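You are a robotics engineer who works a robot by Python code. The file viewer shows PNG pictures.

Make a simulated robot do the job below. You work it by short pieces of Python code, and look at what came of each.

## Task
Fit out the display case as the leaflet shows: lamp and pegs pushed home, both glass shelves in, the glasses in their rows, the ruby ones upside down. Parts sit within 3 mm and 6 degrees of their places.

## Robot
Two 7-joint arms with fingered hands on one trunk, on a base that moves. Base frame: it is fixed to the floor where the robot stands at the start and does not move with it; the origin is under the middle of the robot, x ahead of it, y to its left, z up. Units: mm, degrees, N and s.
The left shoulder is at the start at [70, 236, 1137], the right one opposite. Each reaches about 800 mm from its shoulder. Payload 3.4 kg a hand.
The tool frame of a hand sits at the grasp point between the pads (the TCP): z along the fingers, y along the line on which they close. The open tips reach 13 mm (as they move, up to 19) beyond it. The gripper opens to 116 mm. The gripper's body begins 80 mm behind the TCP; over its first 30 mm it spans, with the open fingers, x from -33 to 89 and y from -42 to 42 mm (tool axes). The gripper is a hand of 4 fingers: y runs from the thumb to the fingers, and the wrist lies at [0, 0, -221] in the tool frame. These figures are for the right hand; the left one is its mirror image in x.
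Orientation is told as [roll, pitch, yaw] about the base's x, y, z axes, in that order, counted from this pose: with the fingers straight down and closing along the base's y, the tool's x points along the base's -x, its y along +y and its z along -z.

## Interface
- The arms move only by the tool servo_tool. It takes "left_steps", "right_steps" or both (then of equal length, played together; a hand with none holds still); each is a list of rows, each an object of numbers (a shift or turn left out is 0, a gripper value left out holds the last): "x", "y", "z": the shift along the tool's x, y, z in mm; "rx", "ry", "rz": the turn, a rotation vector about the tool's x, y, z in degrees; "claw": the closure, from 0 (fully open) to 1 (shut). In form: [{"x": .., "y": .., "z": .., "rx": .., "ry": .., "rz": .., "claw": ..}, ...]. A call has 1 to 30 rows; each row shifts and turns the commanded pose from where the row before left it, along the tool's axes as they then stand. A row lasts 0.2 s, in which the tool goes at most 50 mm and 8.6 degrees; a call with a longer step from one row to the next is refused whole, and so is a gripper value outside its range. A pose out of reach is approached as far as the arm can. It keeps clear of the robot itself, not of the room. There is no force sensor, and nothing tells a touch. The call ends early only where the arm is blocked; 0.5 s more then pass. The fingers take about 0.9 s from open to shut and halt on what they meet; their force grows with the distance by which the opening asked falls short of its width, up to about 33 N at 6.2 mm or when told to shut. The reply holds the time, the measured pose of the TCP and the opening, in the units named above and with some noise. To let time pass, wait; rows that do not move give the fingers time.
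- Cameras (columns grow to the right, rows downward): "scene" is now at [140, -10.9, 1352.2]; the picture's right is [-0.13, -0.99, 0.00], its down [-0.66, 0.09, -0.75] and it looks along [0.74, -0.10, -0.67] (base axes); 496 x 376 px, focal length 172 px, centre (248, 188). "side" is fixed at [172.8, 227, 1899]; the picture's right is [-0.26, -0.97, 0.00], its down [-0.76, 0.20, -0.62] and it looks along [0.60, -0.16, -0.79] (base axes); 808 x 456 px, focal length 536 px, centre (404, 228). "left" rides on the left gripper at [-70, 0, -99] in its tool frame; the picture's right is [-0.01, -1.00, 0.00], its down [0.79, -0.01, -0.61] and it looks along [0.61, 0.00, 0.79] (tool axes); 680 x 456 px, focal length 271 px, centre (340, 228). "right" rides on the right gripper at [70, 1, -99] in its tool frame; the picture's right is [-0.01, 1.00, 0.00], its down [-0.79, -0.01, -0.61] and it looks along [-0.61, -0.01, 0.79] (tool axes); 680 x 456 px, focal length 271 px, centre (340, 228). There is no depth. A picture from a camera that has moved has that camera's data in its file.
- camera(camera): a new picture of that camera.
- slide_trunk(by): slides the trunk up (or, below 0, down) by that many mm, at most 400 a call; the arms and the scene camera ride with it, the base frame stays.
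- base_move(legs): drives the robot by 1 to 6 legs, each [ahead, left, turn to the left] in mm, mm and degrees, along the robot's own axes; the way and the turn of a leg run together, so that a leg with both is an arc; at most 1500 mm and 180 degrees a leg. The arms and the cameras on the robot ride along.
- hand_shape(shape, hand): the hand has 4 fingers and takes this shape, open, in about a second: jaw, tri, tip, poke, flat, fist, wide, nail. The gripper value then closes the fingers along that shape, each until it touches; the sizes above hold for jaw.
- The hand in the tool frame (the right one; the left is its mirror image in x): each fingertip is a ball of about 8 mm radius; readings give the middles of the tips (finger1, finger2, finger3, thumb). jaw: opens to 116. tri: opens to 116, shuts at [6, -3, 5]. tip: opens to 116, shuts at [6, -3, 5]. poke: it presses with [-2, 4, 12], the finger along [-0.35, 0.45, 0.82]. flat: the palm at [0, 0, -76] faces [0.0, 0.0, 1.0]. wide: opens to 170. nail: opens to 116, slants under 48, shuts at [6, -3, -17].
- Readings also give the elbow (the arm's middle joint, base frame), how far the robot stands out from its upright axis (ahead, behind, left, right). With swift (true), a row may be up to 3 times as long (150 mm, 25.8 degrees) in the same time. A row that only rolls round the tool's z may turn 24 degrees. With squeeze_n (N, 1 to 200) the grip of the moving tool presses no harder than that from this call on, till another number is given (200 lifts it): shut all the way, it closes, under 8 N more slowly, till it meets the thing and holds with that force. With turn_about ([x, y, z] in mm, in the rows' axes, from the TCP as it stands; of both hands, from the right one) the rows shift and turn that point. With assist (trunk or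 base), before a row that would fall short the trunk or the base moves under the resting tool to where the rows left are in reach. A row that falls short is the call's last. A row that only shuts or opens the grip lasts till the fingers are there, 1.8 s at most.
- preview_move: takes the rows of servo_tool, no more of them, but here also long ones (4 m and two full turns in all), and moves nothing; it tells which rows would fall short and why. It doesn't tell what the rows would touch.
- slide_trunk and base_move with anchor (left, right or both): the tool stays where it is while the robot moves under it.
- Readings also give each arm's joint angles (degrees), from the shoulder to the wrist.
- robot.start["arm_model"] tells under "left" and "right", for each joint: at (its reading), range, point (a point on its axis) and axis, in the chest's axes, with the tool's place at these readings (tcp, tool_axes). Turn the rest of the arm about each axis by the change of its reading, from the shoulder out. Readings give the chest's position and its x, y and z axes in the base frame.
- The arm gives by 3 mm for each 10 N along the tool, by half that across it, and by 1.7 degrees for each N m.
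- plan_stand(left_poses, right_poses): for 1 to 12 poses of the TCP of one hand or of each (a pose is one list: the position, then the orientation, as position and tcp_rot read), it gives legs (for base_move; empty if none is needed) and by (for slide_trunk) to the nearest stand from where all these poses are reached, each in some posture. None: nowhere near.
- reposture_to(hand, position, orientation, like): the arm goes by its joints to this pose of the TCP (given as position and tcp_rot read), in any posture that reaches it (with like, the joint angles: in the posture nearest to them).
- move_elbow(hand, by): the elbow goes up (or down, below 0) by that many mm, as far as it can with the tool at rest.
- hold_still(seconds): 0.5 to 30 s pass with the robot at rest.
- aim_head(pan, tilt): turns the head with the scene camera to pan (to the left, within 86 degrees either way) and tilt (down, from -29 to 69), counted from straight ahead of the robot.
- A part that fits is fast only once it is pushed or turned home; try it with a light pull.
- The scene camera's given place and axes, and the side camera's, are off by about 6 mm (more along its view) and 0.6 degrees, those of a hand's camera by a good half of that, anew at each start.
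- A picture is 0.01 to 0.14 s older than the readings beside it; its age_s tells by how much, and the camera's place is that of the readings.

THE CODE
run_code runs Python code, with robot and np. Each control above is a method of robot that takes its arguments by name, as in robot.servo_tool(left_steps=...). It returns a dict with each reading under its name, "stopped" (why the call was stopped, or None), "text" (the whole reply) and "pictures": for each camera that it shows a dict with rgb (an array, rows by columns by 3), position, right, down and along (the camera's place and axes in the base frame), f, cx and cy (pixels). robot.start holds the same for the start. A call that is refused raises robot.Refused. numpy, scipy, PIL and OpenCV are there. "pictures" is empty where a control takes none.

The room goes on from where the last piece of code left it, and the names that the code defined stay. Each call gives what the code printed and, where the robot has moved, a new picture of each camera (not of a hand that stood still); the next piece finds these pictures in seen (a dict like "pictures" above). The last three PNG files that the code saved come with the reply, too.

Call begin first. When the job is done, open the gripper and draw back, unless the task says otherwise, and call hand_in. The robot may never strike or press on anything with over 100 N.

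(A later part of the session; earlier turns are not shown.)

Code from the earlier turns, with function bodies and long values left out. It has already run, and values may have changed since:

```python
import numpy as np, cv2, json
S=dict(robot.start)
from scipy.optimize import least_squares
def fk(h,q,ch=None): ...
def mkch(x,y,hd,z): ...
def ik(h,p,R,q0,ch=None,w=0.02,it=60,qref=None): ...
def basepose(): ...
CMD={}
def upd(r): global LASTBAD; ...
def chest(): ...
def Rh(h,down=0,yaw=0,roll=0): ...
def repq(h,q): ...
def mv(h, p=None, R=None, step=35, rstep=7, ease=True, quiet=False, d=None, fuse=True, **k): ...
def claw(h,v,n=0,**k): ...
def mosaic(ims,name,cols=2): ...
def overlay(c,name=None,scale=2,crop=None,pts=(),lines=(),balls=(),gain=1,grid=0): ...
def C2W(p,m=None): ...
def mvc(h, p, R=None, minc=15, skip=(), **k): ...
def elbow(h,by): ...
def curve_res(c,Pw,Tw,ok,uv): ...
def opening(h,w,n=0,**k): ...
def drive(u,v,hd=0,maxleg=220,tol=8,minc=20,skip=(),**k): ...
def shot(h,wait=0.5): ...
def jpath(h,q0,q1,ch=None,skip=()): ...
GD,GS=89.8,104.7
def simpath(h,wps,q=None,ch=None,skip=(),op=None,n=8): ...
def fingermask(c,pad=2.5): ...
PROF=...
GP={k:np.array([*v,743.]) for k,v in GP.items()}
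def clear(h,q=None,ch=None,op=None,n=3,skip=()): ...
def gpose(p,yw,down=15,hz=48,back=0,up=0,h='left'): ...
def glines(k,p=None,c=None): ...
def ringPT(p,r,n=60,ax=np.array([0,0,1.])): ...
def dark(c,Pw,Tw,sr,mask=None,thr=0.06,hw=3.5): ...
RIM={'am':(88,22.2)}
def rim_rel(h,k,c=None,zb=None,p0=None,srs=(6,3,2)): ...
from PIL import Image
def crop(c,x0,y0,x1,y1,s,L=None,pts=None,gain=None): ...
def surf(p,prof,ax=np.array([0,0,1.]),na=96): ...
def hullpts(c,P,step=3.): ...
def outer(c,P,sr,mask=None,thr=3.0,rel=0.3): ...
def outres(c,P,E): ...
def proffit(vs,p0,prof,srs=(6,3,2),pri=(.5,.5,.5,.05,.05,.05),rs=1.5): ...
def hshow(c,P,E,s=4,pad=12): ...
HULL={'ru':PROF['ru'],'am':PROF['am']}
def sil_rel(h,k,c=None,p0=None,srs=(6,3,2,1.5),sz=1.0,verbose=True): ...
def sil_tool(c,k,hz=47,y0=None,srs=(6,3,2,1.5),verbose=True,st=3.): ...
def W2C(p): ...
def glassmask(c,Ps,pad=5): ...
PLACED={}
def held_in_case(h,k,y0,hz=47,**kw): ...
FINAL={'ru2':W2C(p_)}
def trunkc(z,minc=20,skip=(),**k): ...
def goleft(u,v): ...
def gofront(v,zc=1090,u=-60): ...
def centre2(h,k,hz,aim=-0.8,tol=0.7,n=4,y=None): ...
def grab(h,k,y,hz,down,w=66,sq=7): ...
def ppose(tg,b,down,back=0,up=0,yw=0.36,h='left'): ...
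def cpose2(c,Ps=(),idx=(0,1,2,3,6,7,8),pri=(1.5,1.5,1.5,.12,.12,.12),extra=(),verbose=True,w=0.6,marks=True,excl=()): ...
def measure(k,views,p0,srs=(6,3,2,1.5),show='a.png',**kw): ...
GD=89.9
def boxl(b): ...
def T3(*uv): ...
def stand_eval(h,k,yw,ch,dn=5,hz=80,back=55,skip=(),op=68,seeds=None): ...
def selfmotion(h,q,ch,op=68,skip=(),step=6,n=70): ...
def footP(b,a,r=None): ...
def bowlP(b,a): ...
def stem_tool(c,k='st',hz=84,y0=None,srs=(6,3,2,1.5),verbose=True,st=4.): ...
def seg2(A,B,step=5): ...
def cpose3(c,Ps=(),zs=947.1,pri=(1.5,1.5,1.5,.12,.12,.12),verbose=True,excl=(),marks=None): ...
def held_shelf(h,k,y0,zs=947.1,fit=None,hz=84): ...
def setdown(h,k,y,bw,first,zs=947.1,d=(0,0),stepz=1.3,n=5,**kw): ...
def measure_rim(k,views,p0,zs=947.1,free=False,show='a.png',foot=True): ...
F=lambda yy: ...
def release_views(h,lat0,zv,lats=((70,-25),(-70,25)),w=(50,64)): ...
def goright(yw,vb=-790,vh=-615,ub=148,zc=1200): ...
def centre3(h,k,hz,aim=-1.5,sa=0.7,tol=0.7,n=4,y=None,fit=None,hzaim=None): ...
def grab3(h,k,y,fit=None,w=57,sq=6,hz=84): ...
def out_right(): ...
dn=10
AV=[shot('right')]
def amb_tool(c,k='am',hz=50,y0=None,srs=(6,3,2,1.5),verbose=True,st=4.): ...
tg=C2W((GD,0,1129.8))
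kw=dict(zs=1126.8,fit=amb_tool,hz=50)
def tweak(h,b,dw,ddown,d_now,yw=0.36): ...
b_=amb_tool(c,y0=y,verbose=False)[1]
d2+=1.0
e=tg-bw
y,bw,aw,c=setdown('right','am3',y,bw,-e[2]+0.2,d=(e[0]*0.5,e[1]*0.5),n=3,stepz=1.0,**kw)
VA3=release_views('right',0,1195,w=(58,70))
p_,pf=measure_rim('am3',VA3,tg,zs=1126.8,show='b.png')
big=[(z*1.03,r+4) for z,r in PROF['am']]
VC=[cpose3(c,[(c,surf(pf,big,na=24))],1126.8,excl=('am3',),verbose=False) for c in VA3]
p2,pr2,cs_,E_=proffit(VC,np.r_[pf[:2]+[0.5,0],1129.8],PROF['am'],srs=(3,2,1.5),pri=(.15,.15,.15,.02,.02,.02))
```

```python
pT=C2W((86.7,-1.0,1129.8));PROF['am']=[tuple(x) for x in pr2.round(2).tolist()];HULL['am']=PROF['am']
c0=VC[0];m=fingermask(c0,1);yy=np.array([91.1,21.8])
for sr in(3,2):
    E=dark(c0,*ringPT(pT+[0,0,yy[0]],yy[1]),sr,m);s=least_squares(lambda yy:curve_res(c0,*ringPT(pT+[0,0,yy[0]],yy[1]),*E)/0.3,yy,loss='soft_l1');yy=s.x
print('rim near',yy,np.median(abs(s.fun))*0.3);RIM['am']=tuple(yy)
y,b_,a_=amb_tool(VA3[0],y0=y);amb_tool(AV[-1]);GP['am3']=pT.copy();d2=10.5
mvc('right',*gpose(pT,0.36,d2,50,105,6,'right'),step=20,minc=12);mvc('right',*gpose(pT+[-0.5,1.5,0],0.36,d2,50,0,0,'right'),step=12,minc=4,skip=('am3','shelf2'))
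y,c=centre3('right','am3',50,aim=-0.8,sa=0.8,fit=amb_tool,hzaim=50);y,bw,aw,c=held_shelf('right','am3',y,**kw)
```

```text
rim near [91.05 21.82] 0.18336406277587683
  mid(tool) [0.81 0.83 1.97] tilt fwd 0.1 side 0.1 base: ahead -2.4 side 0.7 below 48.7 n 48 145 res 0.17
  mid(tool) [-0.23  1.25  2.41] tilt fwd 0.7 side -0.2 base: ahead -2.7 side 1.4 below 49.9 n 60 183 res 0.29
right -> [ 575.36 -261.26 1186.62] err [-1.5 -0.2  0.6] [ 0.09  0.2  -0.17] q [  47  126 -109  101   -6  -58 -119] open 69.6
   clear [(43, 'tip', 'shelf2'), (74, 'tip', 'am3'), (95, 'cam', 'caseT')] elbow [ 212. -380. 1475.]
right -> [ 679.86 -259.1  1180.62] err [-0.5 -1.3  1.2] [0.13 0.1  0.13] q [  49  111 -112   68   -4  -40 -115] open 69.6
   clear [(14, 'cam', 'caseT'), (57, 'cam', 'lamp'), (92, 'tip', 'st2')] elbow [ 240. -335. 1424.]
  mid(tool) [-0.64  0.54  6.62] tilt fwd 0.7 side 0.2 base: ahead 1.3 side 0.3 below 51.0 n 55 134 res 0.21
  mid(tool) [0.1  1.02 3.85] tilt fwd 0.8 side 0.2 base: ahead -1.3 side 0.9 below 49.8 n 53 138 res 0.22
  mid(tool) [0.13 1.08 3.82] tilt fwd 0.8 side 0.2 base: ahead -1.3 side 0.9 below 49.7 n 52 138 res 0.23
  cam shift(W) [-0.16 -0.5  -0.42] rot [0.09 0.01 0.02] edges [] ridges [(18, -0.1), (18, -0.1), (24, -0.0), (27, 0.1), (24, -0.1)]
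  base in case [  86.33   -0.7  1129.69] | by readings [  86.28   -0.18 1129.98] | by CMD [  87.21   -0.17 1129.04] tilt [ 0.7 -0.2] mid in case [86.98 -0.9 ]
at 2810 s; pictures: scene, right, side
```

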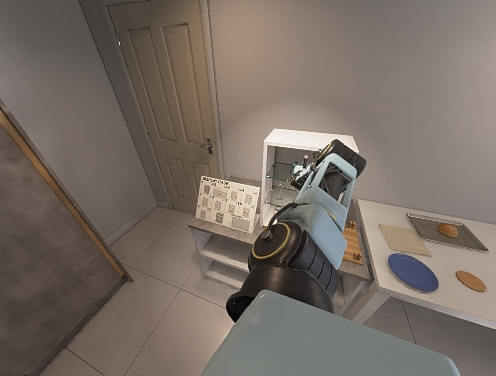

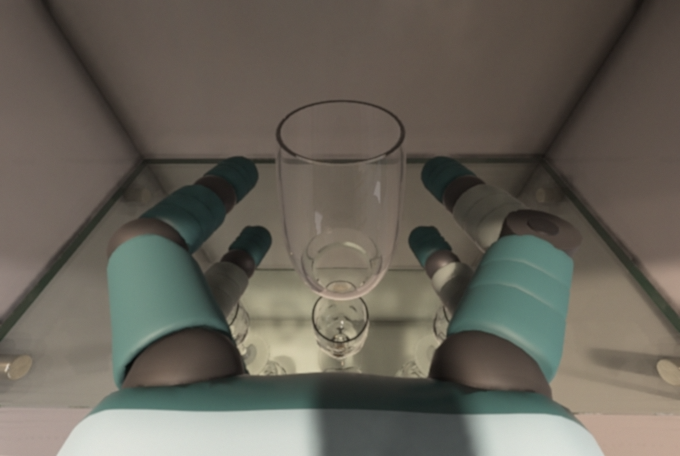

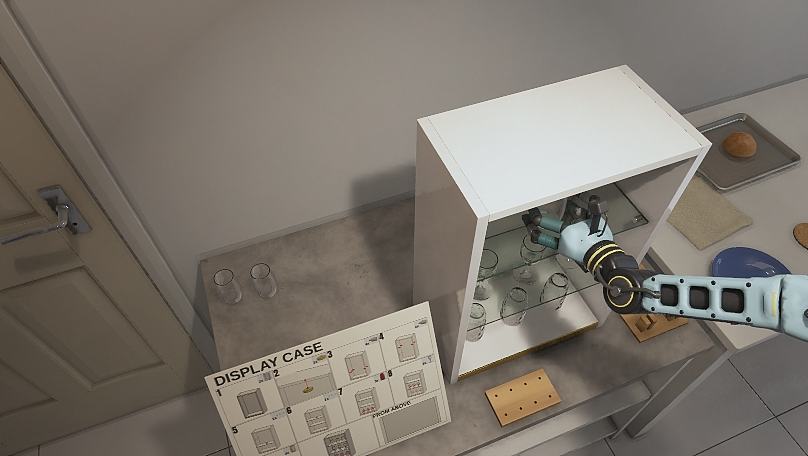

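```python
def mid(bw,aw,hz): return bw+aw*hz*0.7
def shift_place(h,k,y,tg,hz,kw,bias=(0,0)):
    t=tg+np.r_[bias,0]
    y,bw,aw,c=held_shelf(h,k,y,**kw);e=t-mid(bw,aw,hz);mv(h,d=[e[0]*0.4,e[1]*0.4,2.8],step=2,quiet=True)
    y,bw,aw,c=held_shelf(h,k,y,**kw);e=t-mid(bw,aw,hz);mv(h,d=[e[0],e[1],0],step=2,quiet=True)
    y,bw,aw,c=held_shelf(h,k,y,**kw);e=t-mid(bw,aw,hz);mv(h,d=[e[0]*0.6,e[1]*0.6,tg[2]-bw[2]-0.5],step=2,quiet=True)
    return held_shelf(h,k,y,**kw)
opening('right',63);claw('right',1,squeeze_n=7);y,bw,aw,c=shift_place('right','am3',y,tg,50,kw,bias=(0.2,0))
```

```text
right opening 62.2 [[18.3, 38.4, 4.4], [-18.6, 40.3, 5.3], [-19.2, -39.4, 4.9], [18.9, -39.3, 5.7]]
right opening 47.6 [[19.8, 30.5, 4.9], [-19.6, 33.7, 4.2], [-18.9, -33.0, 4.4], [18.9, -29.0, 4.7]]
  mid(tool) [0.26 0.93 3.37] tilt fwd 0.6 side 0.4 base: ahead -1.6 side 0.6 below 49.5 n 49 105 res 0.21
  cam shift(W) [-0.28 -0.4  -0.62] rot [0.07 0.01 0.01] edges [] ridges [(18, -0.1), (18, -0.0), (28, -0.0), (28, 0.1), (24, -0.1)]
  base in case [  86.27   -0.41 1129.78] | by readings [  86.38    0.01 1130.28] | by CMD [  87.1     0.15 1129.25] tilt [ 0.4 -0.4] mid in case [86.62 -0.77]
  mid(tool) [0.21 0.93 3.36] tilt fwd 0.6 side 0.4 base: ahead -1.6 side 0.6 below 49.6 n 58 106 res 0.22
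  cam shift(W) [ 0.93  0.28 -0.36] rot [ 0.08  0.   -0.15] edges [] ridges [(19, -0.1), (18, 0.0), (25, -0.0), (29, 0.1), (24, -0.0)]
  base in case [  86.95    0.   1131.94] | by readings [  85.81   -0.21 1132.17] | by CMD [  88.53    0.44 1131.99] tilt [ 0.3 -0.4] mid in case [87.23 -0.35]
  mid(tool) [0.22 0.92 3.27] tilt fwd 0.5 side 0.4 base: ahead -1.6 side 0.6 below 49.5 n 60 107 res 0.22
  cam shift(W) [-0.04  0.16 -1.4 ] rot [ 0.05 -0.01 -0.03] edges [] ridges [(19, -0.1), (18, -0.0), (23, -0.0), (28, 0.1), (23, -0.1)]
  base in case [  90.6     0.55 1132.06] | by readings [  90.52    0.38 1133.39] | by CMD [  91.48    0.71 1132.03] tilt [ 0.2 -0.4] mid in case [90.8   0.18]
  mid(tool) [0.38 0.9  3.31] tilt fwd 0.5 side 0.4 base: ahead -1.6 side 0.6 below 49.4 n 59 107 res 0.24
  cam shift(W) [ 1.12  0.58 -0.43] rot [ 0.07 -0.01 -0.07] edges [] ridges [(18, -0.1), (18, 0.0), (27, -0.0), (27, 0.1), (23, -0.1)]
  base in case [  89.09   -0.3  1129.76] | by readings [  87.8    -0.89 1130.07] | by CMD [  91.04    0.55 1129.41] tilt [ 0.3 -0.4] mid in case [89.39 -0.66]
at 2817 s; pictures: scene, right, side
```

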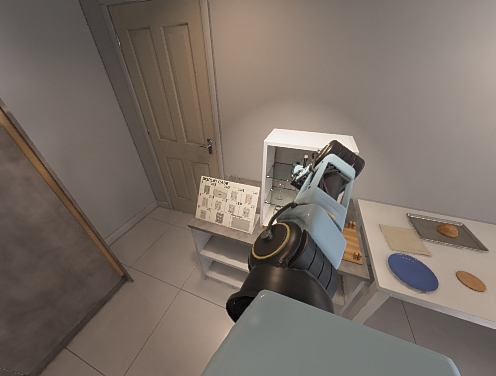

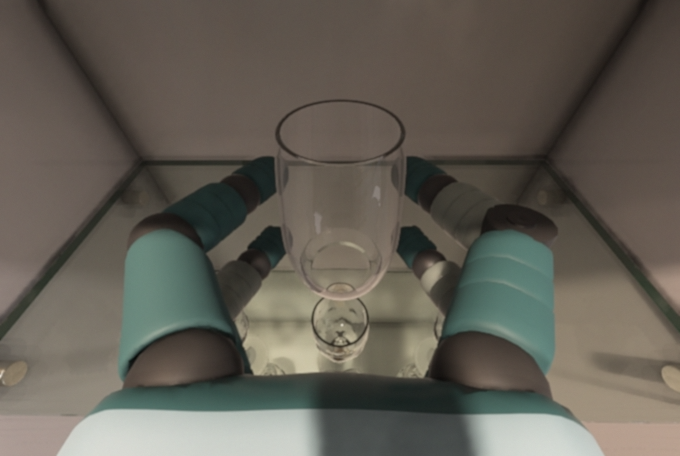

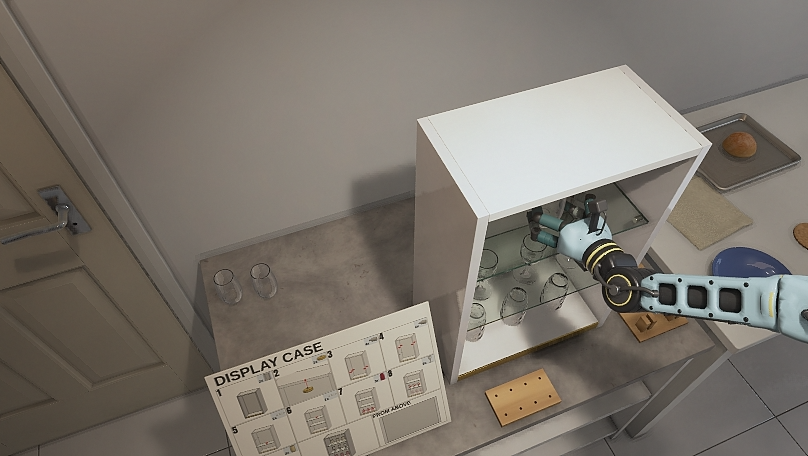

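```python
mv('right',d=[0.6,0.4,2.4],step=2,quiet=True);mv('right',d=[0,0,-2.4],step=2,quiet=True);y,bw,aw,c=held_shelf('right','am3',y,**kw)
GP['am3']=tg.copy();VA3=release_views('right',0,1195,w=(58,70))
p_,pf=measure_rim('am3',VA3,tg,zs=1126.8,show=None)
```

```text
mid(tool) [0.38 0.88 3.3 ] tilt fwd 0.5 side 0.4 base: ahead -1.5 side 0.5 below 49.4 n 59 103 res 0.23
  cam shift(W) [-0.27 -0.63  0.07] rot [0.12 0.01 0.01] edges [] ridges [(18, -0.1), (18, -0.1), (25, -0.0), (27, 0.1), (23, -0.1)]
  base in case [  89.91    0.64 1129.79] | by readings [  89.88    1.29 1129.53] | by CMD [  91.67    0.97 1129.42] tilt [ 0.4 -0.4] mid in case [90.22  0.28]
right opening 57.1 [[19.3, 36.0, 5.3], [-19.6, 38.0, 5.4], [-18.8, -38.0, 3.9], [19.8, -35.9, 3.5]]
right opening 68.8 [[19.4, 43.0, 4.5], [-18.0, 41.6, 5.3], [-18.5, -41.8, 4.5], [18.6, -42.7, 4.5]]
  cam shift(W) [-0.17 -0.91  0.22] rot [0.15 0.01 0.01] edges [] ridges [(18, -0.1), (18, -0.1), (19, -0.0), (27, 0.2), (22, -0.1)]
  cam shift(W) [ 0.16  0.3  -0.61] rot [ 0.18 -0.09 -0.01] edges [(10, 0.3), (6, -0.0), (5, -0.4), (1, 0.7)] ridges [(17, -0.3), (17, -0.1), (43, 0.1), (32, 0.0), (31, 0.0)]
  cam shift(W) [ 0.46 -0.27  0.4 ] rot [-0.   -0.   -0.02] edges [(18, 0.1), (20, 0.3), (19, -0.0), (18, -0.2)] ridges [(16, -0.3), (15, -0.3), (45, 0.0), (32, -0.0), (31, -0.1)]
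  cam shift(W) [-0.15 -0.87  0.02] rot [ 0.09 -0.13 -0.03] edges [(14, -0.2), (33, -0.1), (13, 0.2), (36, 0.2)] ridges [(23, -0.1), (21, -0.1), (43, -0.1), (1, -0.3), (31, -0.1)]
  cam shift(W) [ 0.34  1.08 -0.17] rot [0.05 0.12 0.01] edges [(32, 0.3), (12, 0.1), (35, -0.3), (11, -0.1)] ridges [(22, -0.0), (22, -0.1), (41, -0.0), (33, 0.0), None]
   view 0 [90.43  0.34] 60 res 0.31
   view 1 [89.9   0.36] 49 res 0.28
   view 2 [89.52  0.55] 40 res 0.13
   view 3 [90.22  0.22] 31 res 0.14
   view 4 [90.58  0.83] 31 res 0.11
am3 rim fixed [  90.16    0.37 1220.85] res 0.23
am3 rim free [  90.2     0.37 1220.84] H 91.04 r 21.78 res 0.24
at 2832 s; pictures: scene, right, side
```

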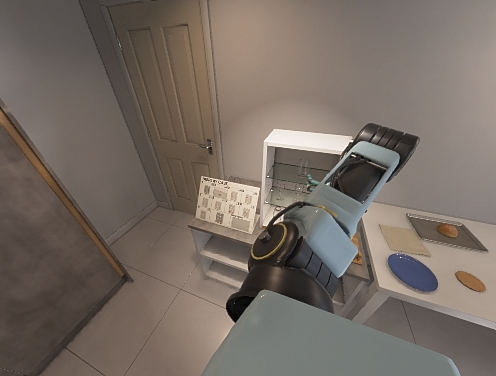

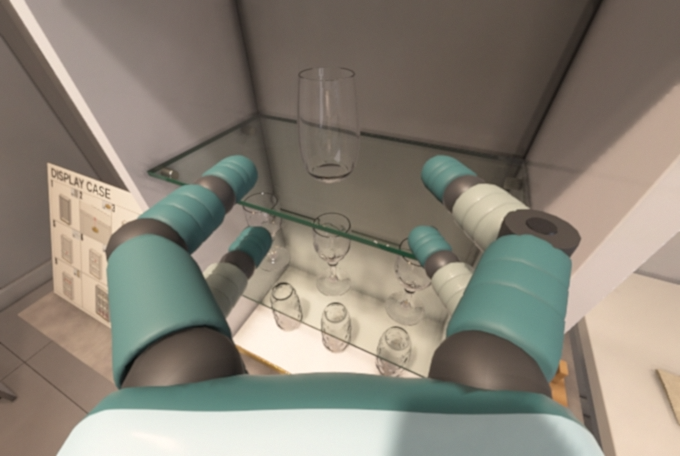

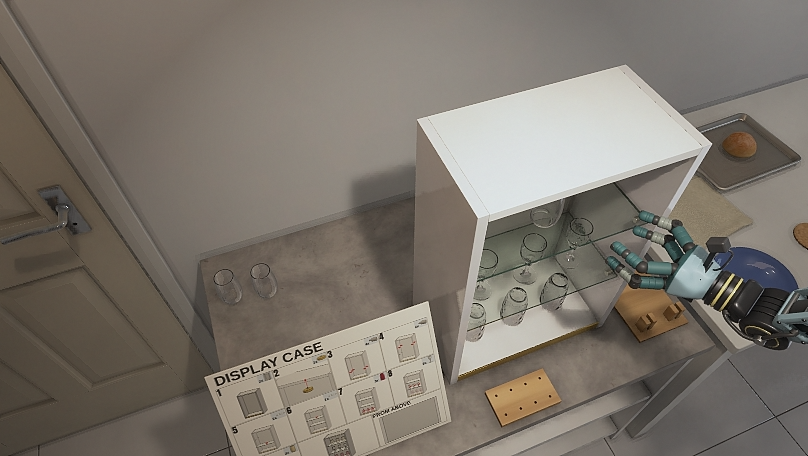

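```python
PLACED['am3']=C2W((90.2,0.37,1129.8));GP['am3']=PLACED['am3'].copy();FINAL['am3']=W2C(GP['am3'])
b=basepose();mvc('right',[b[0]+775,b[1]+60,1195],Rh('right',6,10),step=25);drive(-400,-650,90,maxleg=400)
q0=np.array(S['right_joint angles']);QFr=np.array([0,10,0,130,0,-60,95.]);wp=[q0+(QFr-q0)*s for s in(0.33,0.66,1)]
qq=q0
for w in wp: print(jpath('right',qq,w),fk('right',w)[0].round());qq=w
for w in wp:
    repq('right',w);assert abs(np.array(S['right_joint angles'])-w).max()<35
print(clear('right'),clear('left'),CMD['left'][0]-chest()[0],S['left_joint angles'])
```

```text
right -> [ 514.2 -288.3 1195. ] err [-1.  -1.6  0.1] [-0.21 -0.04 -0.09] q [  42  133 -118  114  -28  -68 -103] open 69.3
   clear [(93, 'tip', 'shelf2'), (112, 'tip', 'caseT'), (123, 'tip', 'caseR')] elbow [ 197. -393. 1498.]
base [-404.6 -650.4   89.8] legs 1 t 2836.5 clear (101, 'tip', 'shelf2', 'right')
((236, 'tip', 'caseR'), 54) [ 122. -236. 1057.]
((416, 'tip', 'table'), 44) [-168. -109. 1123.]
((494, 'elbow', 'caseR'), 50) [-135.  -94. 1211.]
right at [ 121.36 -236.06 1057.  ] err [-0.9  0.2 -0.3] [ 0.1   0.21 -0.19] q [36.6, 92.3, -88.3, 119.8, -19.2, -65.8, -37.3]
right at [-167.49 -107.03 1122.9 ] err [-0.7 -0.1 -1.1] [ 0.06  0.21 -0.1 ] q [12.7, 51.3, -38.6, 125.0, -9.6, -62.4, 26.8]
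right at [-134.67  -92.75 1210.9 ] err [-0.  -0.2 -0.2] [-0.02  0.2  -0.01] q [11.8, 57.0, -25.5, 130.3, 0.0, -59.9, 146.3]
Traceback (most recent call last):
  File "code386", line 7, in <module>
    repq('right',w);assert abs(np.array(S['right_joint angles'])-w).max()<35
                           ^^^^^^^^^^^^^^^^^^^^^^^^^^^^^^^^^^^^^^^^^^^^^^^^^
AssertionError
at 2843 s; pictures: scene, right, left, side
```

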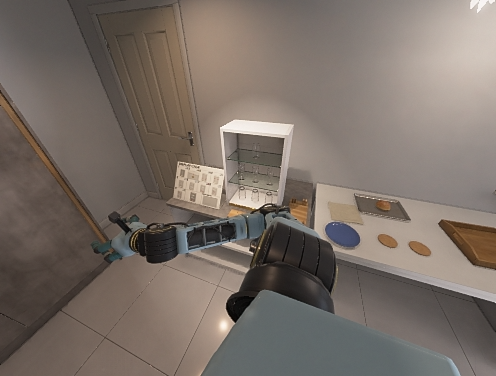

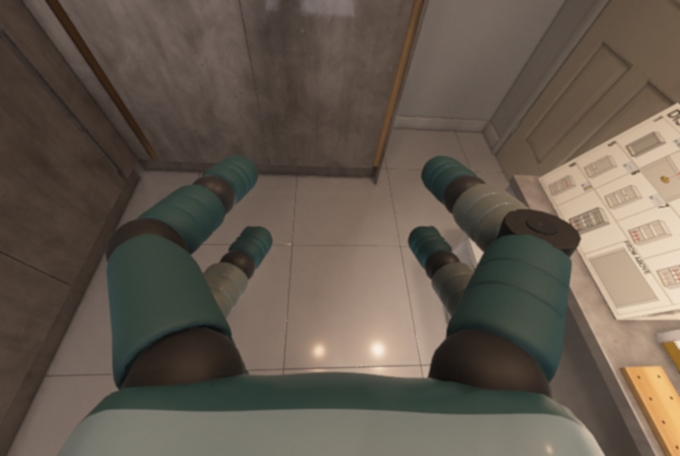

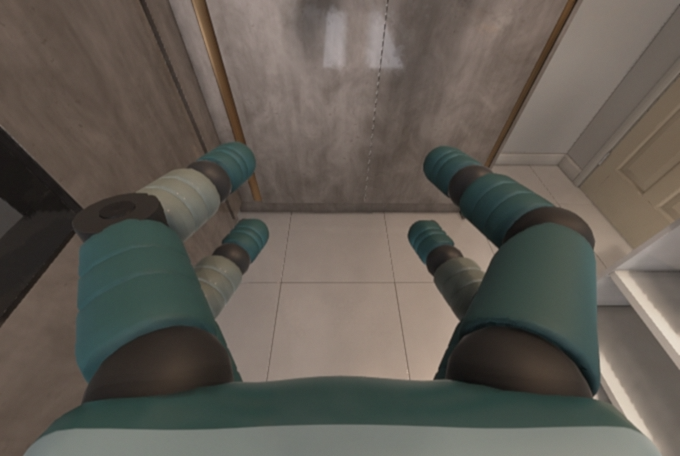

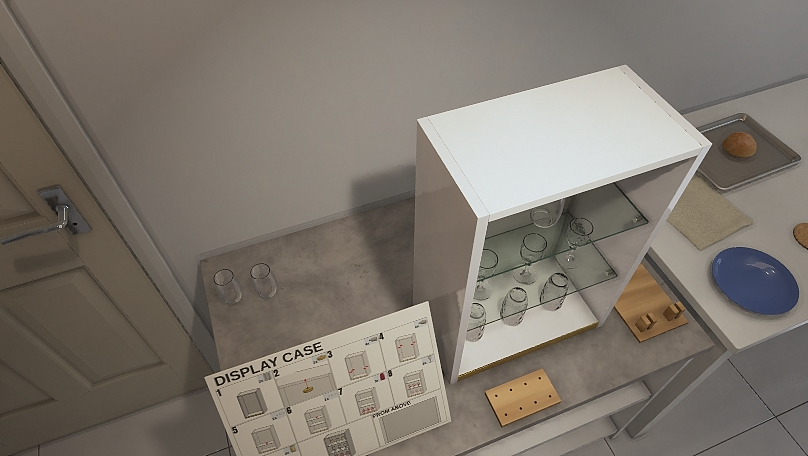

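```python
elbow('right',-130);print(S['stands out'],CMD['left'][0]-chest()[0],S['left_joint angles'])
GP['am1'][2]=740.3;GP['am2'][2]=740.3;qL=np.array(S['left_joint angles'],float)
for k,skip,opts in[('am2',(),[(660,950,-90),(660,1000,-90),(680,1020,-90),(660,980,-80)]),('am1',('am2',),[(660,900,-90),(660,950,-90),(660,900,-80)])]:
    for bu,bv,yw in opts:
        print('--',k,bu,bv,yw);ch=mkch(bu,bv,-90,1080);g=GP[k]
        q,e=ik('left',*gpose(g,yw,11,49,90,90),qL,ch)
        simpath('left',[gpose(g,yw,11,49,65,0),gpose(g,yw,11,49,0,0)],q=q,ch=ch,skip=(k,'table')+skip,op=80)
```

```text
elbow [-147. -552. 1113.] [-0.2, 3.8, 2.4, 130.4, 0.1, -60.2, 88.4] [-0.2 -0.1 -0.1] [-0.08 -0.12 -0.08] [(606, 'elbow', 'table2'), (630, 'elbow', 'table'), (658, 'elbow', 'plate')]
[596.0, 263.0, 370.0, 335.0] [-188.7   571.64 -185.1 ] [1.5, 16.6, -16.8, 124.1, -16.9, -48.5, 121.3]
-- am2 660 950 -90
[998. 418. 790.] e 0.0 q [-20.  29.   3. 114.  -4. -16. 123.] elbow [1029.  938.  847.] (-18, 'elbow', 'frame')
[998. 353. 790.] e 0.0 q [ -5.  30.  -4. 101.  -2. -17. 123.] elbow [1031.  873.  841.] (13, 'elbow', 'frame')
-- am2 660 1000 -90
[998. 418. 790.] e 0.0 q [ -8.  29.  -2. 104.  -1. -17. 120.] elbow [1028.  938.  840.] (-16, 'elbow', 'frame')
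[998. 353. 790.] e 0.0 q [  7.  29.  -9.  90.   1. -15. 119.] elbow [1024.  874.  844.] (17, 'elbow', 'frame')
-- am2 680 1020 -90
[998. 418. 790.] e 0.0 q [ -3.  26.  -5. 101.  -4. -18. 120.] elbow [1034.  938.  833.] (-22, 'elbow', 'frame')
[998. 353. 790.] e 0.0 q [ 12.  25. -11.  86.  -2. -16. 119.] elbow [1027.  874.  841.] (11, 'elbow', 'frame')
-- am2 660 980 -80
[986. 417. 790.] e 0.0 q [-11.  17.  -1. 110. -24. -25. 131.] elbow [974. 934. 818.] (37, 'elbow', 'frame')
[998. 353. 790.] e 0.0 q [  3.  18.  -4.  96. -22. -24. 131.] elbow [979. 871. 822.] (41, 'tip', 'am1')
-- am1 660 900 -90
[984. 335. 790.] e 0.0 q [-12.  27.  -1. 109.  -5. -18. 122.] elbow [1020.  855.  836.] (-9, 'elbow', 'frame')
[984. 270. 790.] e 0.0 q [  3.  27.  -7.  95.  -3. -17. 121.] elbow [1017.  790.  837.] (25, 'elbow', 'frame')
-- am1 660 950 -90
[984. 335. 790.] e 0.0 q [ -0.  27.  -5.  98.  -2. -18. 119.] elbow [1016.  855.  835.] (-3, 'elbow', 'frame')
[984. 270. 790.] e 0.0 q [ 15.  25. -12.  82.  -0. -15. 118.] elbow [1008.  791.  846.] (29, 'elbow', 'frame')
-- am1 660 900 -80
[972. 334. 790.] e 0.0 q [-10.  15.  -2. 110. -27. -26. 132.] elbow [965. 850. 815.] (47, 'elbow', 'frame')
[983. 270. 790.] e 0.0 q [  3.  16.  -5.  96. -24. -25. 131.] elbow [970. 787. 819.] (75, 'elbow', 'frame')
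at 2845 s; pictures: scene, side
```

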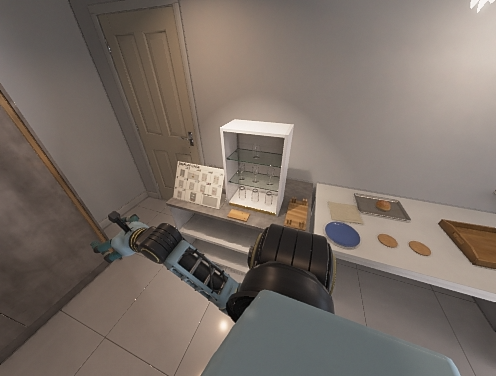

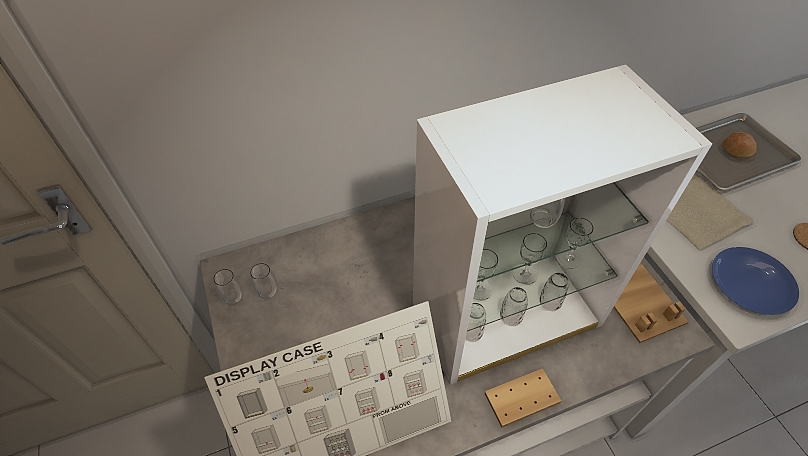

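```python
upd(robot.aim_head(pan=15,tilt=50));drive(-300,-450,0,maxleg=400);goleft(635,720);drive(635,990,-90,maxleg=300)
dn=11;yw=-70;g=GP['am2'];b=basepose();print(CMD['left'][0],clear('left'),clear('right'))
ch=mkch(b[0],b[1],b[2],1080);simpath('left',[gpose(g,yw,dn,49,90,110),gpose(g,yw,dn,49,65,0),gpose(g,yw,dn,49,0,0)],ch=ch,skip=('am2','table'),op=80)
```

```text
!! cut short : leg 1
base [-313.5 -469.1    1.1] legs 0 t 2851.1 clear (286, 'tip', 'caseR', 'right')
Traceback (most recent call last):
  File "code388", line 1, in <module>
    upd(robot.aim_head(pan=15,tilt=50));drive(-300,-450,0,maxleg=400);goleft(635,720);drive(635,990,-90,maxleg=300)
                                        ~~~~~^^^^^^^^^^^^^^^^^^^^^^^^
  File "code57", line 18, in drive
    if LASTBAD: raise Short(LASTBAD)
                ^^^^^^^^^^^^^^^^^^^^
Short: cut short
at 2851 s; pictures: scene, right, left, side
```

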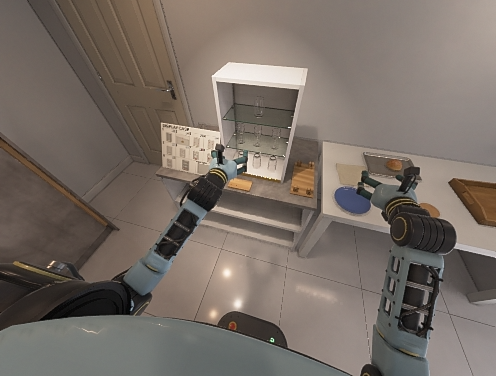

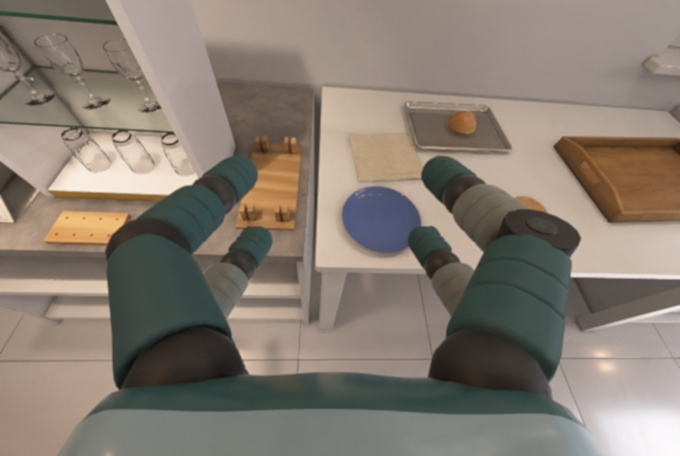

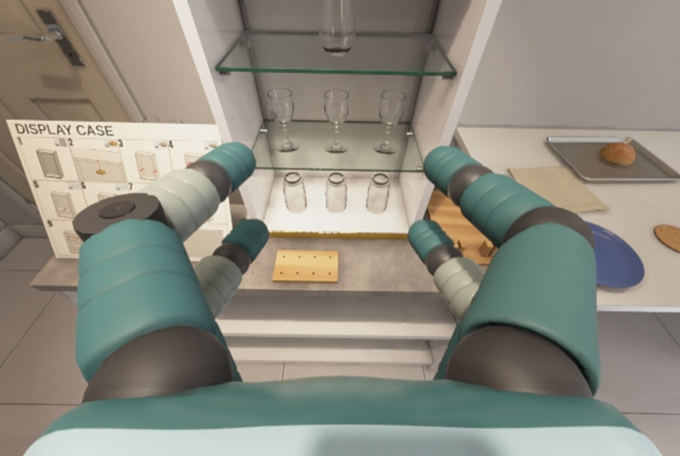

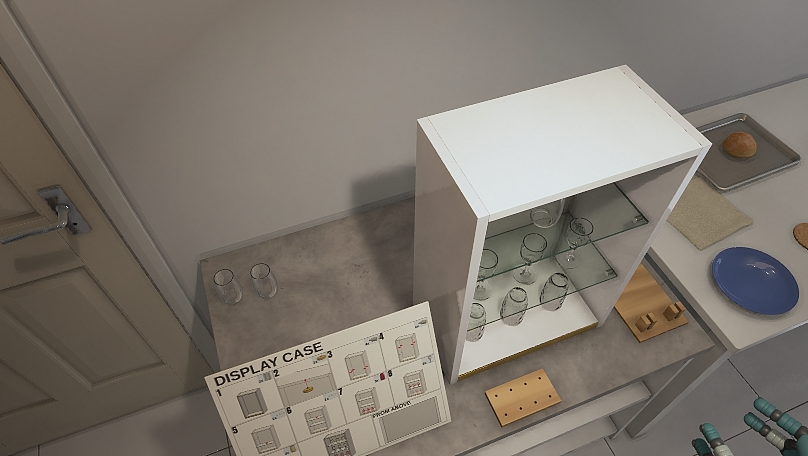

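```python
trunkc(1430);drive(-200,-250,-25,maxleg=400,tol=25);drive(-130,-100,-45,maxleg=500,tol=25);drive(-120,250,-90,maxleg=500,tol=25);drive(100,680,-90,maxleg=500,tol=15);drive(400,700,-90,maxleg=320);drive(635,715,-90,maxleg=300);drive(635,990,-90,maxleg=300)
dn=11;yw=-70;g=GP['am2'];b=basepose();print(CMD['left'][0],clear('left'),clear('right'))
ch=mkch(b[0],b[1],b[2],1080);simpath('left',[gpose(g,yw,dn,49,90,110),gpose(g,yw,dn,49,65,0),gpose(g,yw,dn,49,0,0)],ch=ch,skip=('am2','table'),op=80)
```

```text
chest [-311.25 -470.39 1432.1 ]
base [-201.1 -257.8  -25.5] legs 1 t 2854.7 clear (170, 'tip', 'caseT', 'left')
base [-131.6  -92.6  -45.1] legs 1 t 2856.4 clear (150, 'tip', 'caseT', 'left')
base [-117.5  255.   -89.8] legs 2 t 2860.9 clear (162, 'tip', 'caseT', 'left')
base [100.  682.2 -90.2] legs 1 t 2864.3 clear (270, 'elbow', 'leaf9', 'left')
base [399.9 704.1 -90.1] legs 1 t 2866.6 clear (169, 'tip', 'caseL', 'left')
base [638.2 710.4 -90.6] legs 1 t 2868.6 clear (61, 'elbow', 'handle', 'left')
base [631.7 992.2 -89.3] legs 1 t 2871.4 clear (59, 'elbow', 'handle', 'left')
[ 832.05  416.08 1243.7 ] [(104, 'elbow', 'frame'), (124, 'elbow', 'handle'), (134, 'elbow', 'wall')] [(122, 'elbow', 'cab'), (320, 'tip', 'leaf9'), (328, 'tip', 'leaf8')]
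[966. 437. 900.] e 0.0 q [ -3.  16.  -3. 125. -24. -51. 127.] elbow [943. 914. 816.] (93, 'tip', 'frame')
[975. 414. 790.] e 0.0 q [ -5.   9.  -1. 105. -39. -31. 138.] elbow [911. 922. 809.] (84, 'tip', 'frame')
[997. 352. 790.] e 0.0 q [  8.  11.  -1.  90. -37. -28. 138.] elbow [921. 861. 819.] (33, 'tip', 'am1')
at 2871 s; pictures: scene, right, left, side
```

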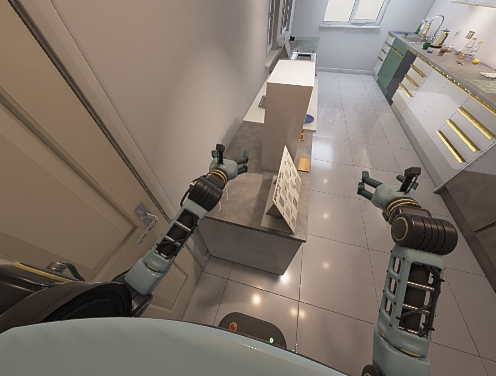

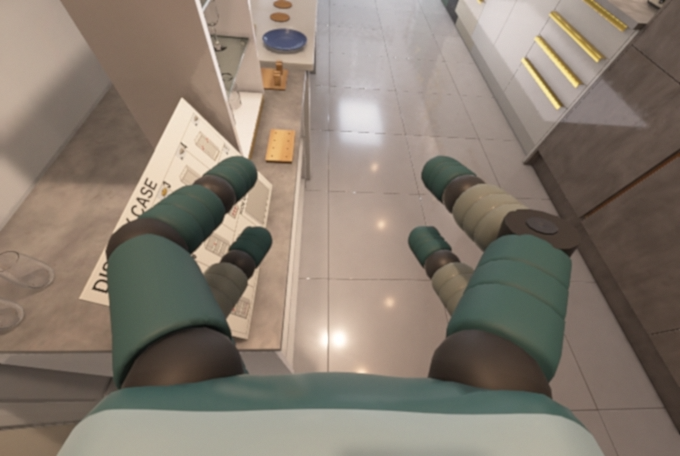

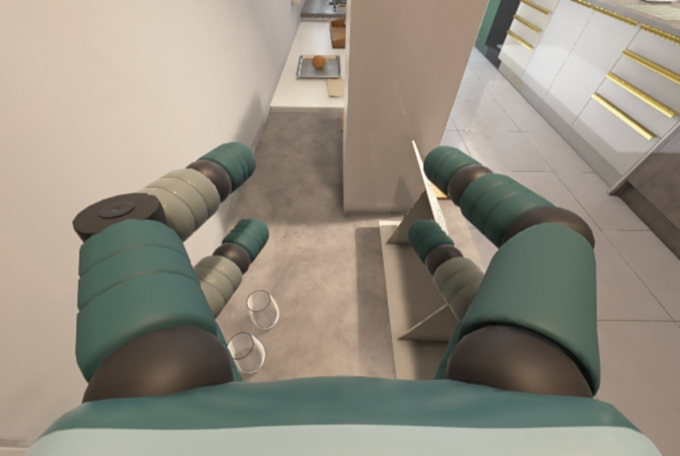

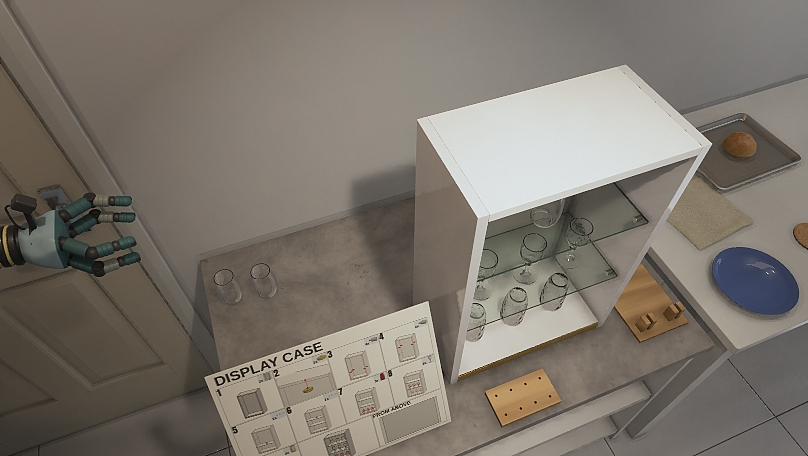

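```python
trunkc(1080);opening('left',80)
mvc('left',*gpose(g,yw,dn,49,90,110),step=25);mvc('left',*gpose(g,yw,dn,49,68,0),step=15,minc=5,skip=('am2',))
c=shot('left');pg,_=rim_rel('left','am2',c,srs=(9,5,3,2));GP['am2'][:2]=pg[:2]
overlay(c,'a.png',3.5,crop=(240,10,440,250),lines=glines('am2',pg,c))
```

```text
chest [ 633.51  989.75 1082.3 ]
left opening 79.7 [[-19.0, 46.7, 4.5], [19.4, 48.4, 4.5], [19.3, -48.1, 5.6], [-18.4, -48.7, 3.9]]
left -> [966.02 437.04 900.16] err [ 1.9  1.6 -0.8] [ 0.09  0.05 -0.4 ] q [ -5  16  -2 126 -24 -51 126] open 79.8
   clear [(84, 'tip', 'am2'), (92, 'tip', 'frame'), (109, 'hand', 'handle')] elbow [943. 916. 815.]
left -> [973.54 416.37 790.16] err [0.8 1.3 0.8] [ 0.09  0.03 -0.3 ] q [ -7   8  -1 107 -39 -30 138] open 79.8
   clear [(23, 'tip', 'table'), (84, 'tip', 'frame'), (103, 'tip', 'am1')] elbow [911. 928. 810.]
rim [998.05 349.23 831.36  21.82] [53] res 0.14
at 2882 s; pictures: scene, right, left, side, a.png
```

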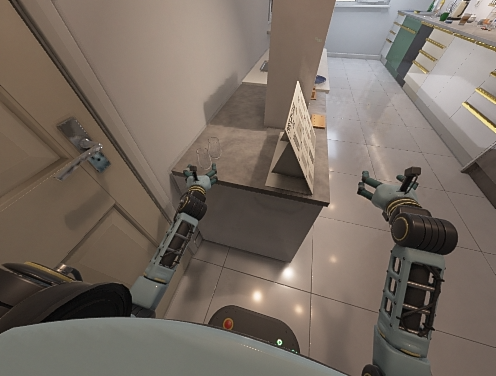

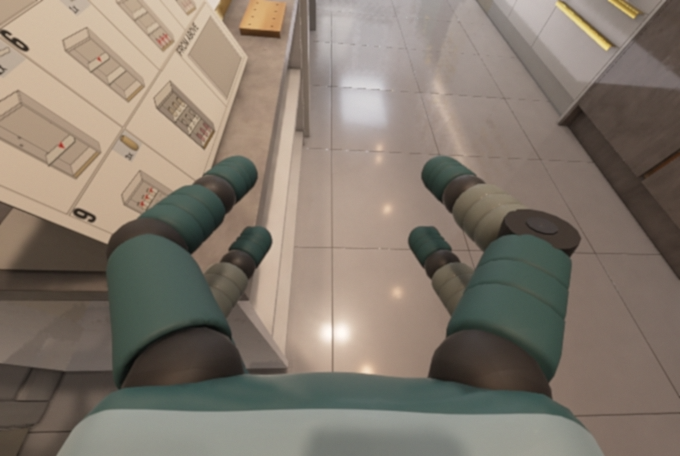

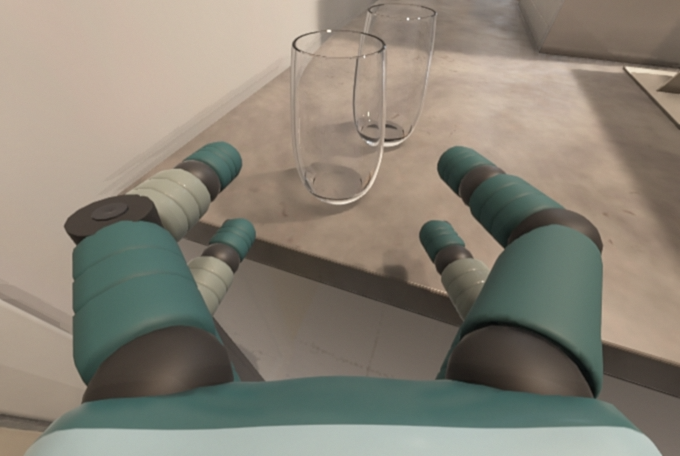

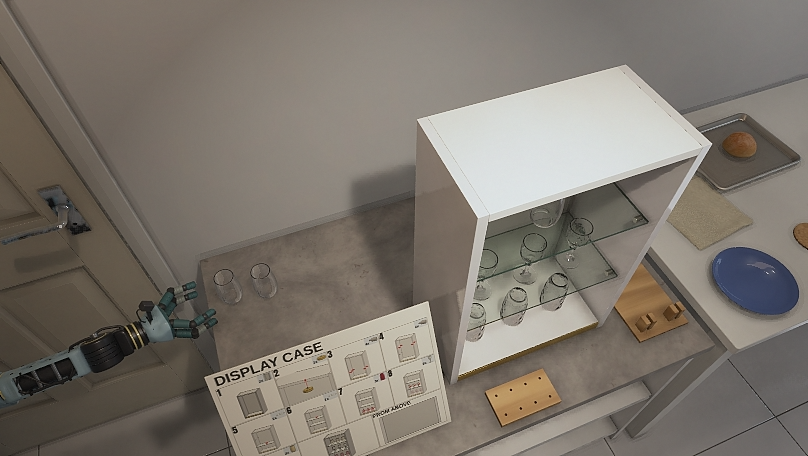

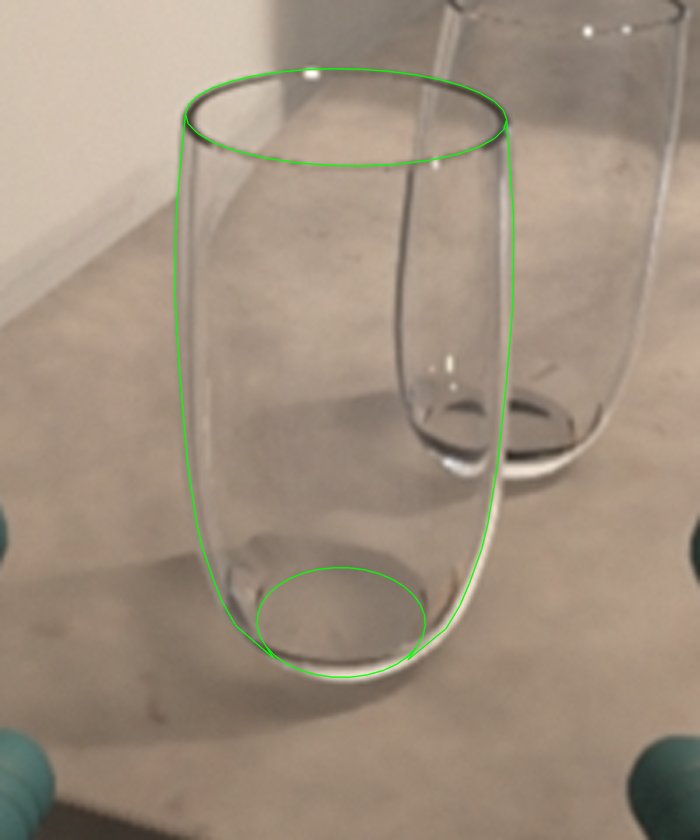

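```python
mvc('left',*gpose(g,yw,dn,49,0,0),step=12,minc=5,skip=('am2',))
y,c=centre3('left','am2',50,aim=-1.2,sa=0.0,fit=amb_tool,hzaim=49.5,y=np.array([0,0,3.5,0,0]));Image.fromarray(hshow(*c['tshow'],s=3,pad=30)).save('a.png')
y=grab3('left','am2',y,fit=amb_tool,w=67,sq=7,hz=50)
mvc('left',[985,385,900],step=18);c=shot('left');y,b_,a_=amb_tool(c,y0=y)
```

```text
left -> [996.54 353.38 790.16] err [ 1.8  0.8 -0.5] [ 0.1   0.02 -0.4 ] q [  6  11  -1  92 -36 -28 137] open 79.8
   clear [(23, 'tip', 'table'), (37, 'tip', 'am1'), (69, 'finger', 'frame')] elbow [924. 867. 818.]
  mid(tool) [-1.87 -0.69  3.09] tilt fwd 0.5 side -0.1 base: ahead -1.4 side -0.6 below 47.9 n 60 193 res 0.42
  mid(tool) [-0.74 -0.69  3.46] tilt fwd 0.5 side -0.0 base: ahead -1.3 side -0.6 below 49.1 n 59 192 res 0.41
left opening 66.8 [[-19.0, 41.0, 5.7], [18.5, 40.6, 5.3], [18.6, -41.1, 4.7], [-18.4, -42.4, 4.8]]
left opening 46.2 [[-19.4, 30.0, 4.9], [18.9, 32.9, 3.9], [18.9, -33.3, 5.1], [-18.6, -29.8, 4.4]]
  mid(tool) [-0.87 -0.13  3.  ] tilt fwd -0.1 side 0.6 base: ahead -1.2 side -0.7 below 48.9 n 60 137 res 0.38
  mid(tool) [-0.78 -0.14  3.11] tilt fwd -0.3 side 0.6 base: ahead -1.0 side -0.7 below 49.0 n 60 134 res 0.37
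46.2
left -> [985. 385. 900.] err [ 1.7  2.5 -0.1] [ 0.18  0.09 -0.3 ] q [  6  19  -3 115 -20 -49 127] open 46.0
   clear [(69, 'held', 'am1'), (88, 'elbow', 'frame'), (97, 'wrist', 'handle')] elbow [956. 873. 825.]
  mid(tool) [-0.75 -0.44  3.73] tilt fwd 0.3 side 1.1 base: ahead -0.9 side -1.4 below 49.1 n 57 134 res 0.33
at 2893 s; pictures: scene, left, side, a.png
```

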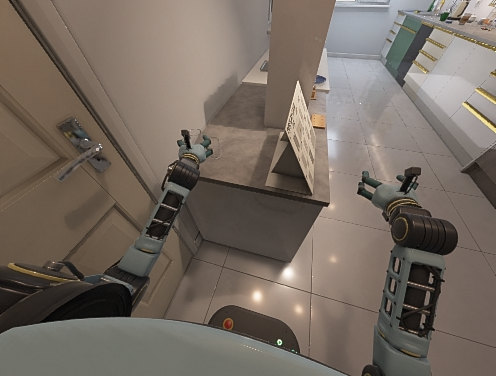

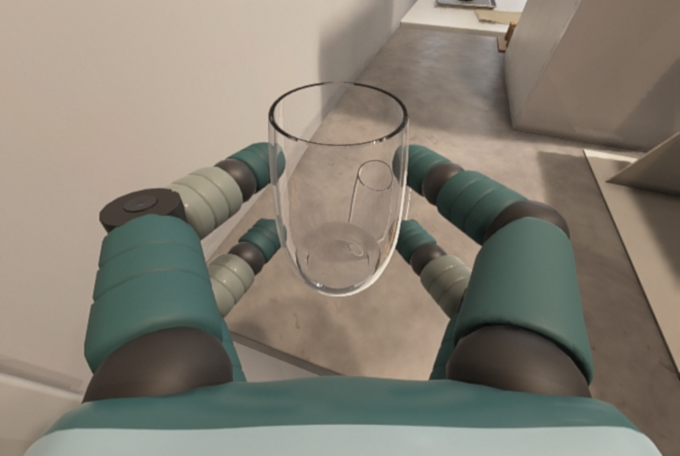

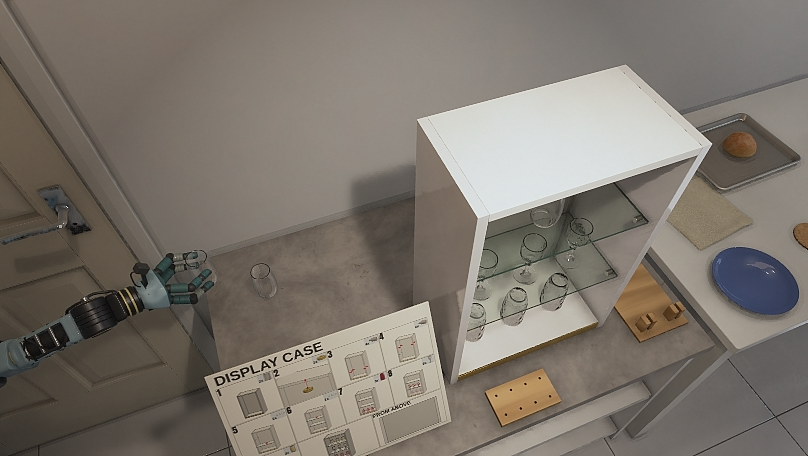

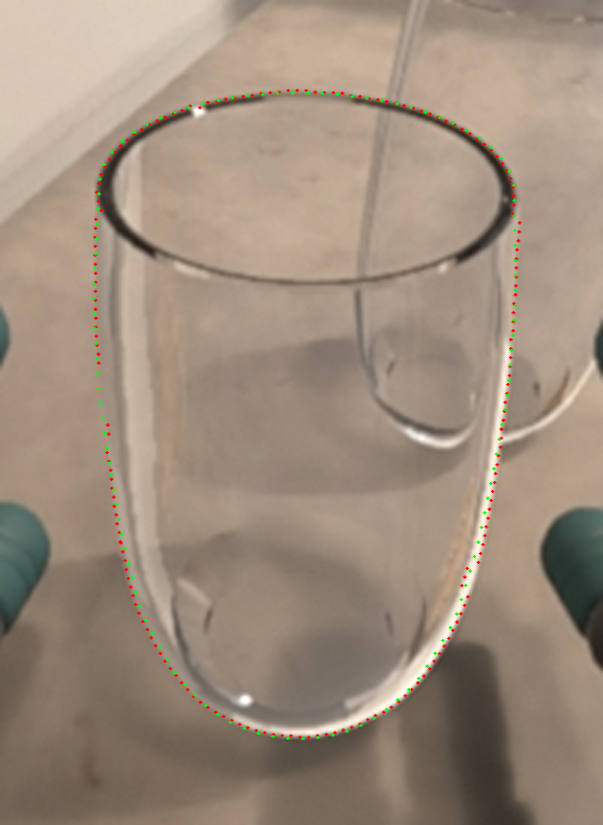

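```python
b=basepose();mvc('left',[b[0]+195,b[1]-578,905],Rh('left',dn,-90),step=25);trunkc(1430)
tg=C2W((GD,-GS,1129.8));gofront(tg[1]-190,zc=1430)
c=shot('left');y,b_,a_=amb_tool(c,y0=y);print(CMD['left'][0],clear('left'),clear('right'))
simpath('left',[ppose(tg,b_,11,140,12),ppose(tg,b_,11,0,5)],skip=('shelf2',))
```

```text
left -> [826.8 414.2 905. ] err [ 3.5  1.3 -0.6] [ 0.2  -0.16 -0.11] q [  3  18 -17 124 -16 -49 122] open 45.8
   clear [(91, 'finger', 'leaf7'), (99, 'elbow', 'frame'), (104, 'finger', 'leaf6')] elbow [948. 885. 819.]
chest [ 632.46  988.46 1429.7 ]
base [633.  710.2 -90. ] legs 1 t 2903.5 clear (58, 'elbow', 'handle', 'left')
base [403.1 702.  -90.3] legs 1 t 2906.2 clear (69, 'elbow', 'handle', 'left')
base [ 95.9 679.2 -89.8] legs 1 t 2909.3 clear (155, 'held', 'caseL', 'left')
base [-119.1  257.1  -90. ] legs 1 t 2913.2 clear (266, 'elbow', 'leaf9', 'left')
base [-134.3  -89.8  -45.9] legs 1 t 2916.5 clear (157, 'tip', 'caseT', 'left')
base [-115.9 -556.7    0.3] legs 2 t 2921.8 clear (89, 'held', 'caseT', 'left')
chest [-113.76 -552.37 1429.1 ]
base [ -60.7 -549.5   -0.4] legs 1 t 2923.7 clear (54, 'held', 'caseT', 'left')
  mid(tool) [-0.88 -0.07  3.53] tilt fwd 0.9 side 0.3 base: ahead -1.6 side -0.4 below 48.9 n 50 124 res 0.41
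[ 513.95 -367.04 1253.  ] [(53, 'held', 'caseT'), (79, 'tip', 'caseR'), (99, 'held', 'shelf2')] [(324, 'tip', 'caseR'), (325, 'finger', 'caseT'), (367, 'tip', 'shelf2')]
[ 546. -365. 1192.] e 0.0 q [  3.  13. -17. 111. -24. -37. 127.] elbow [  51. -261. 1163.] (53, 'held', 'caseT')
[ 686. -364. 1185.] e 0.0 q [ 31.   7. -18.  71. -23. -25. 128.] elbow [ 172. -294. 1208.] (8, 'cam', 'caseT')
at 2924 s; pictures: scene, right, left, side
```

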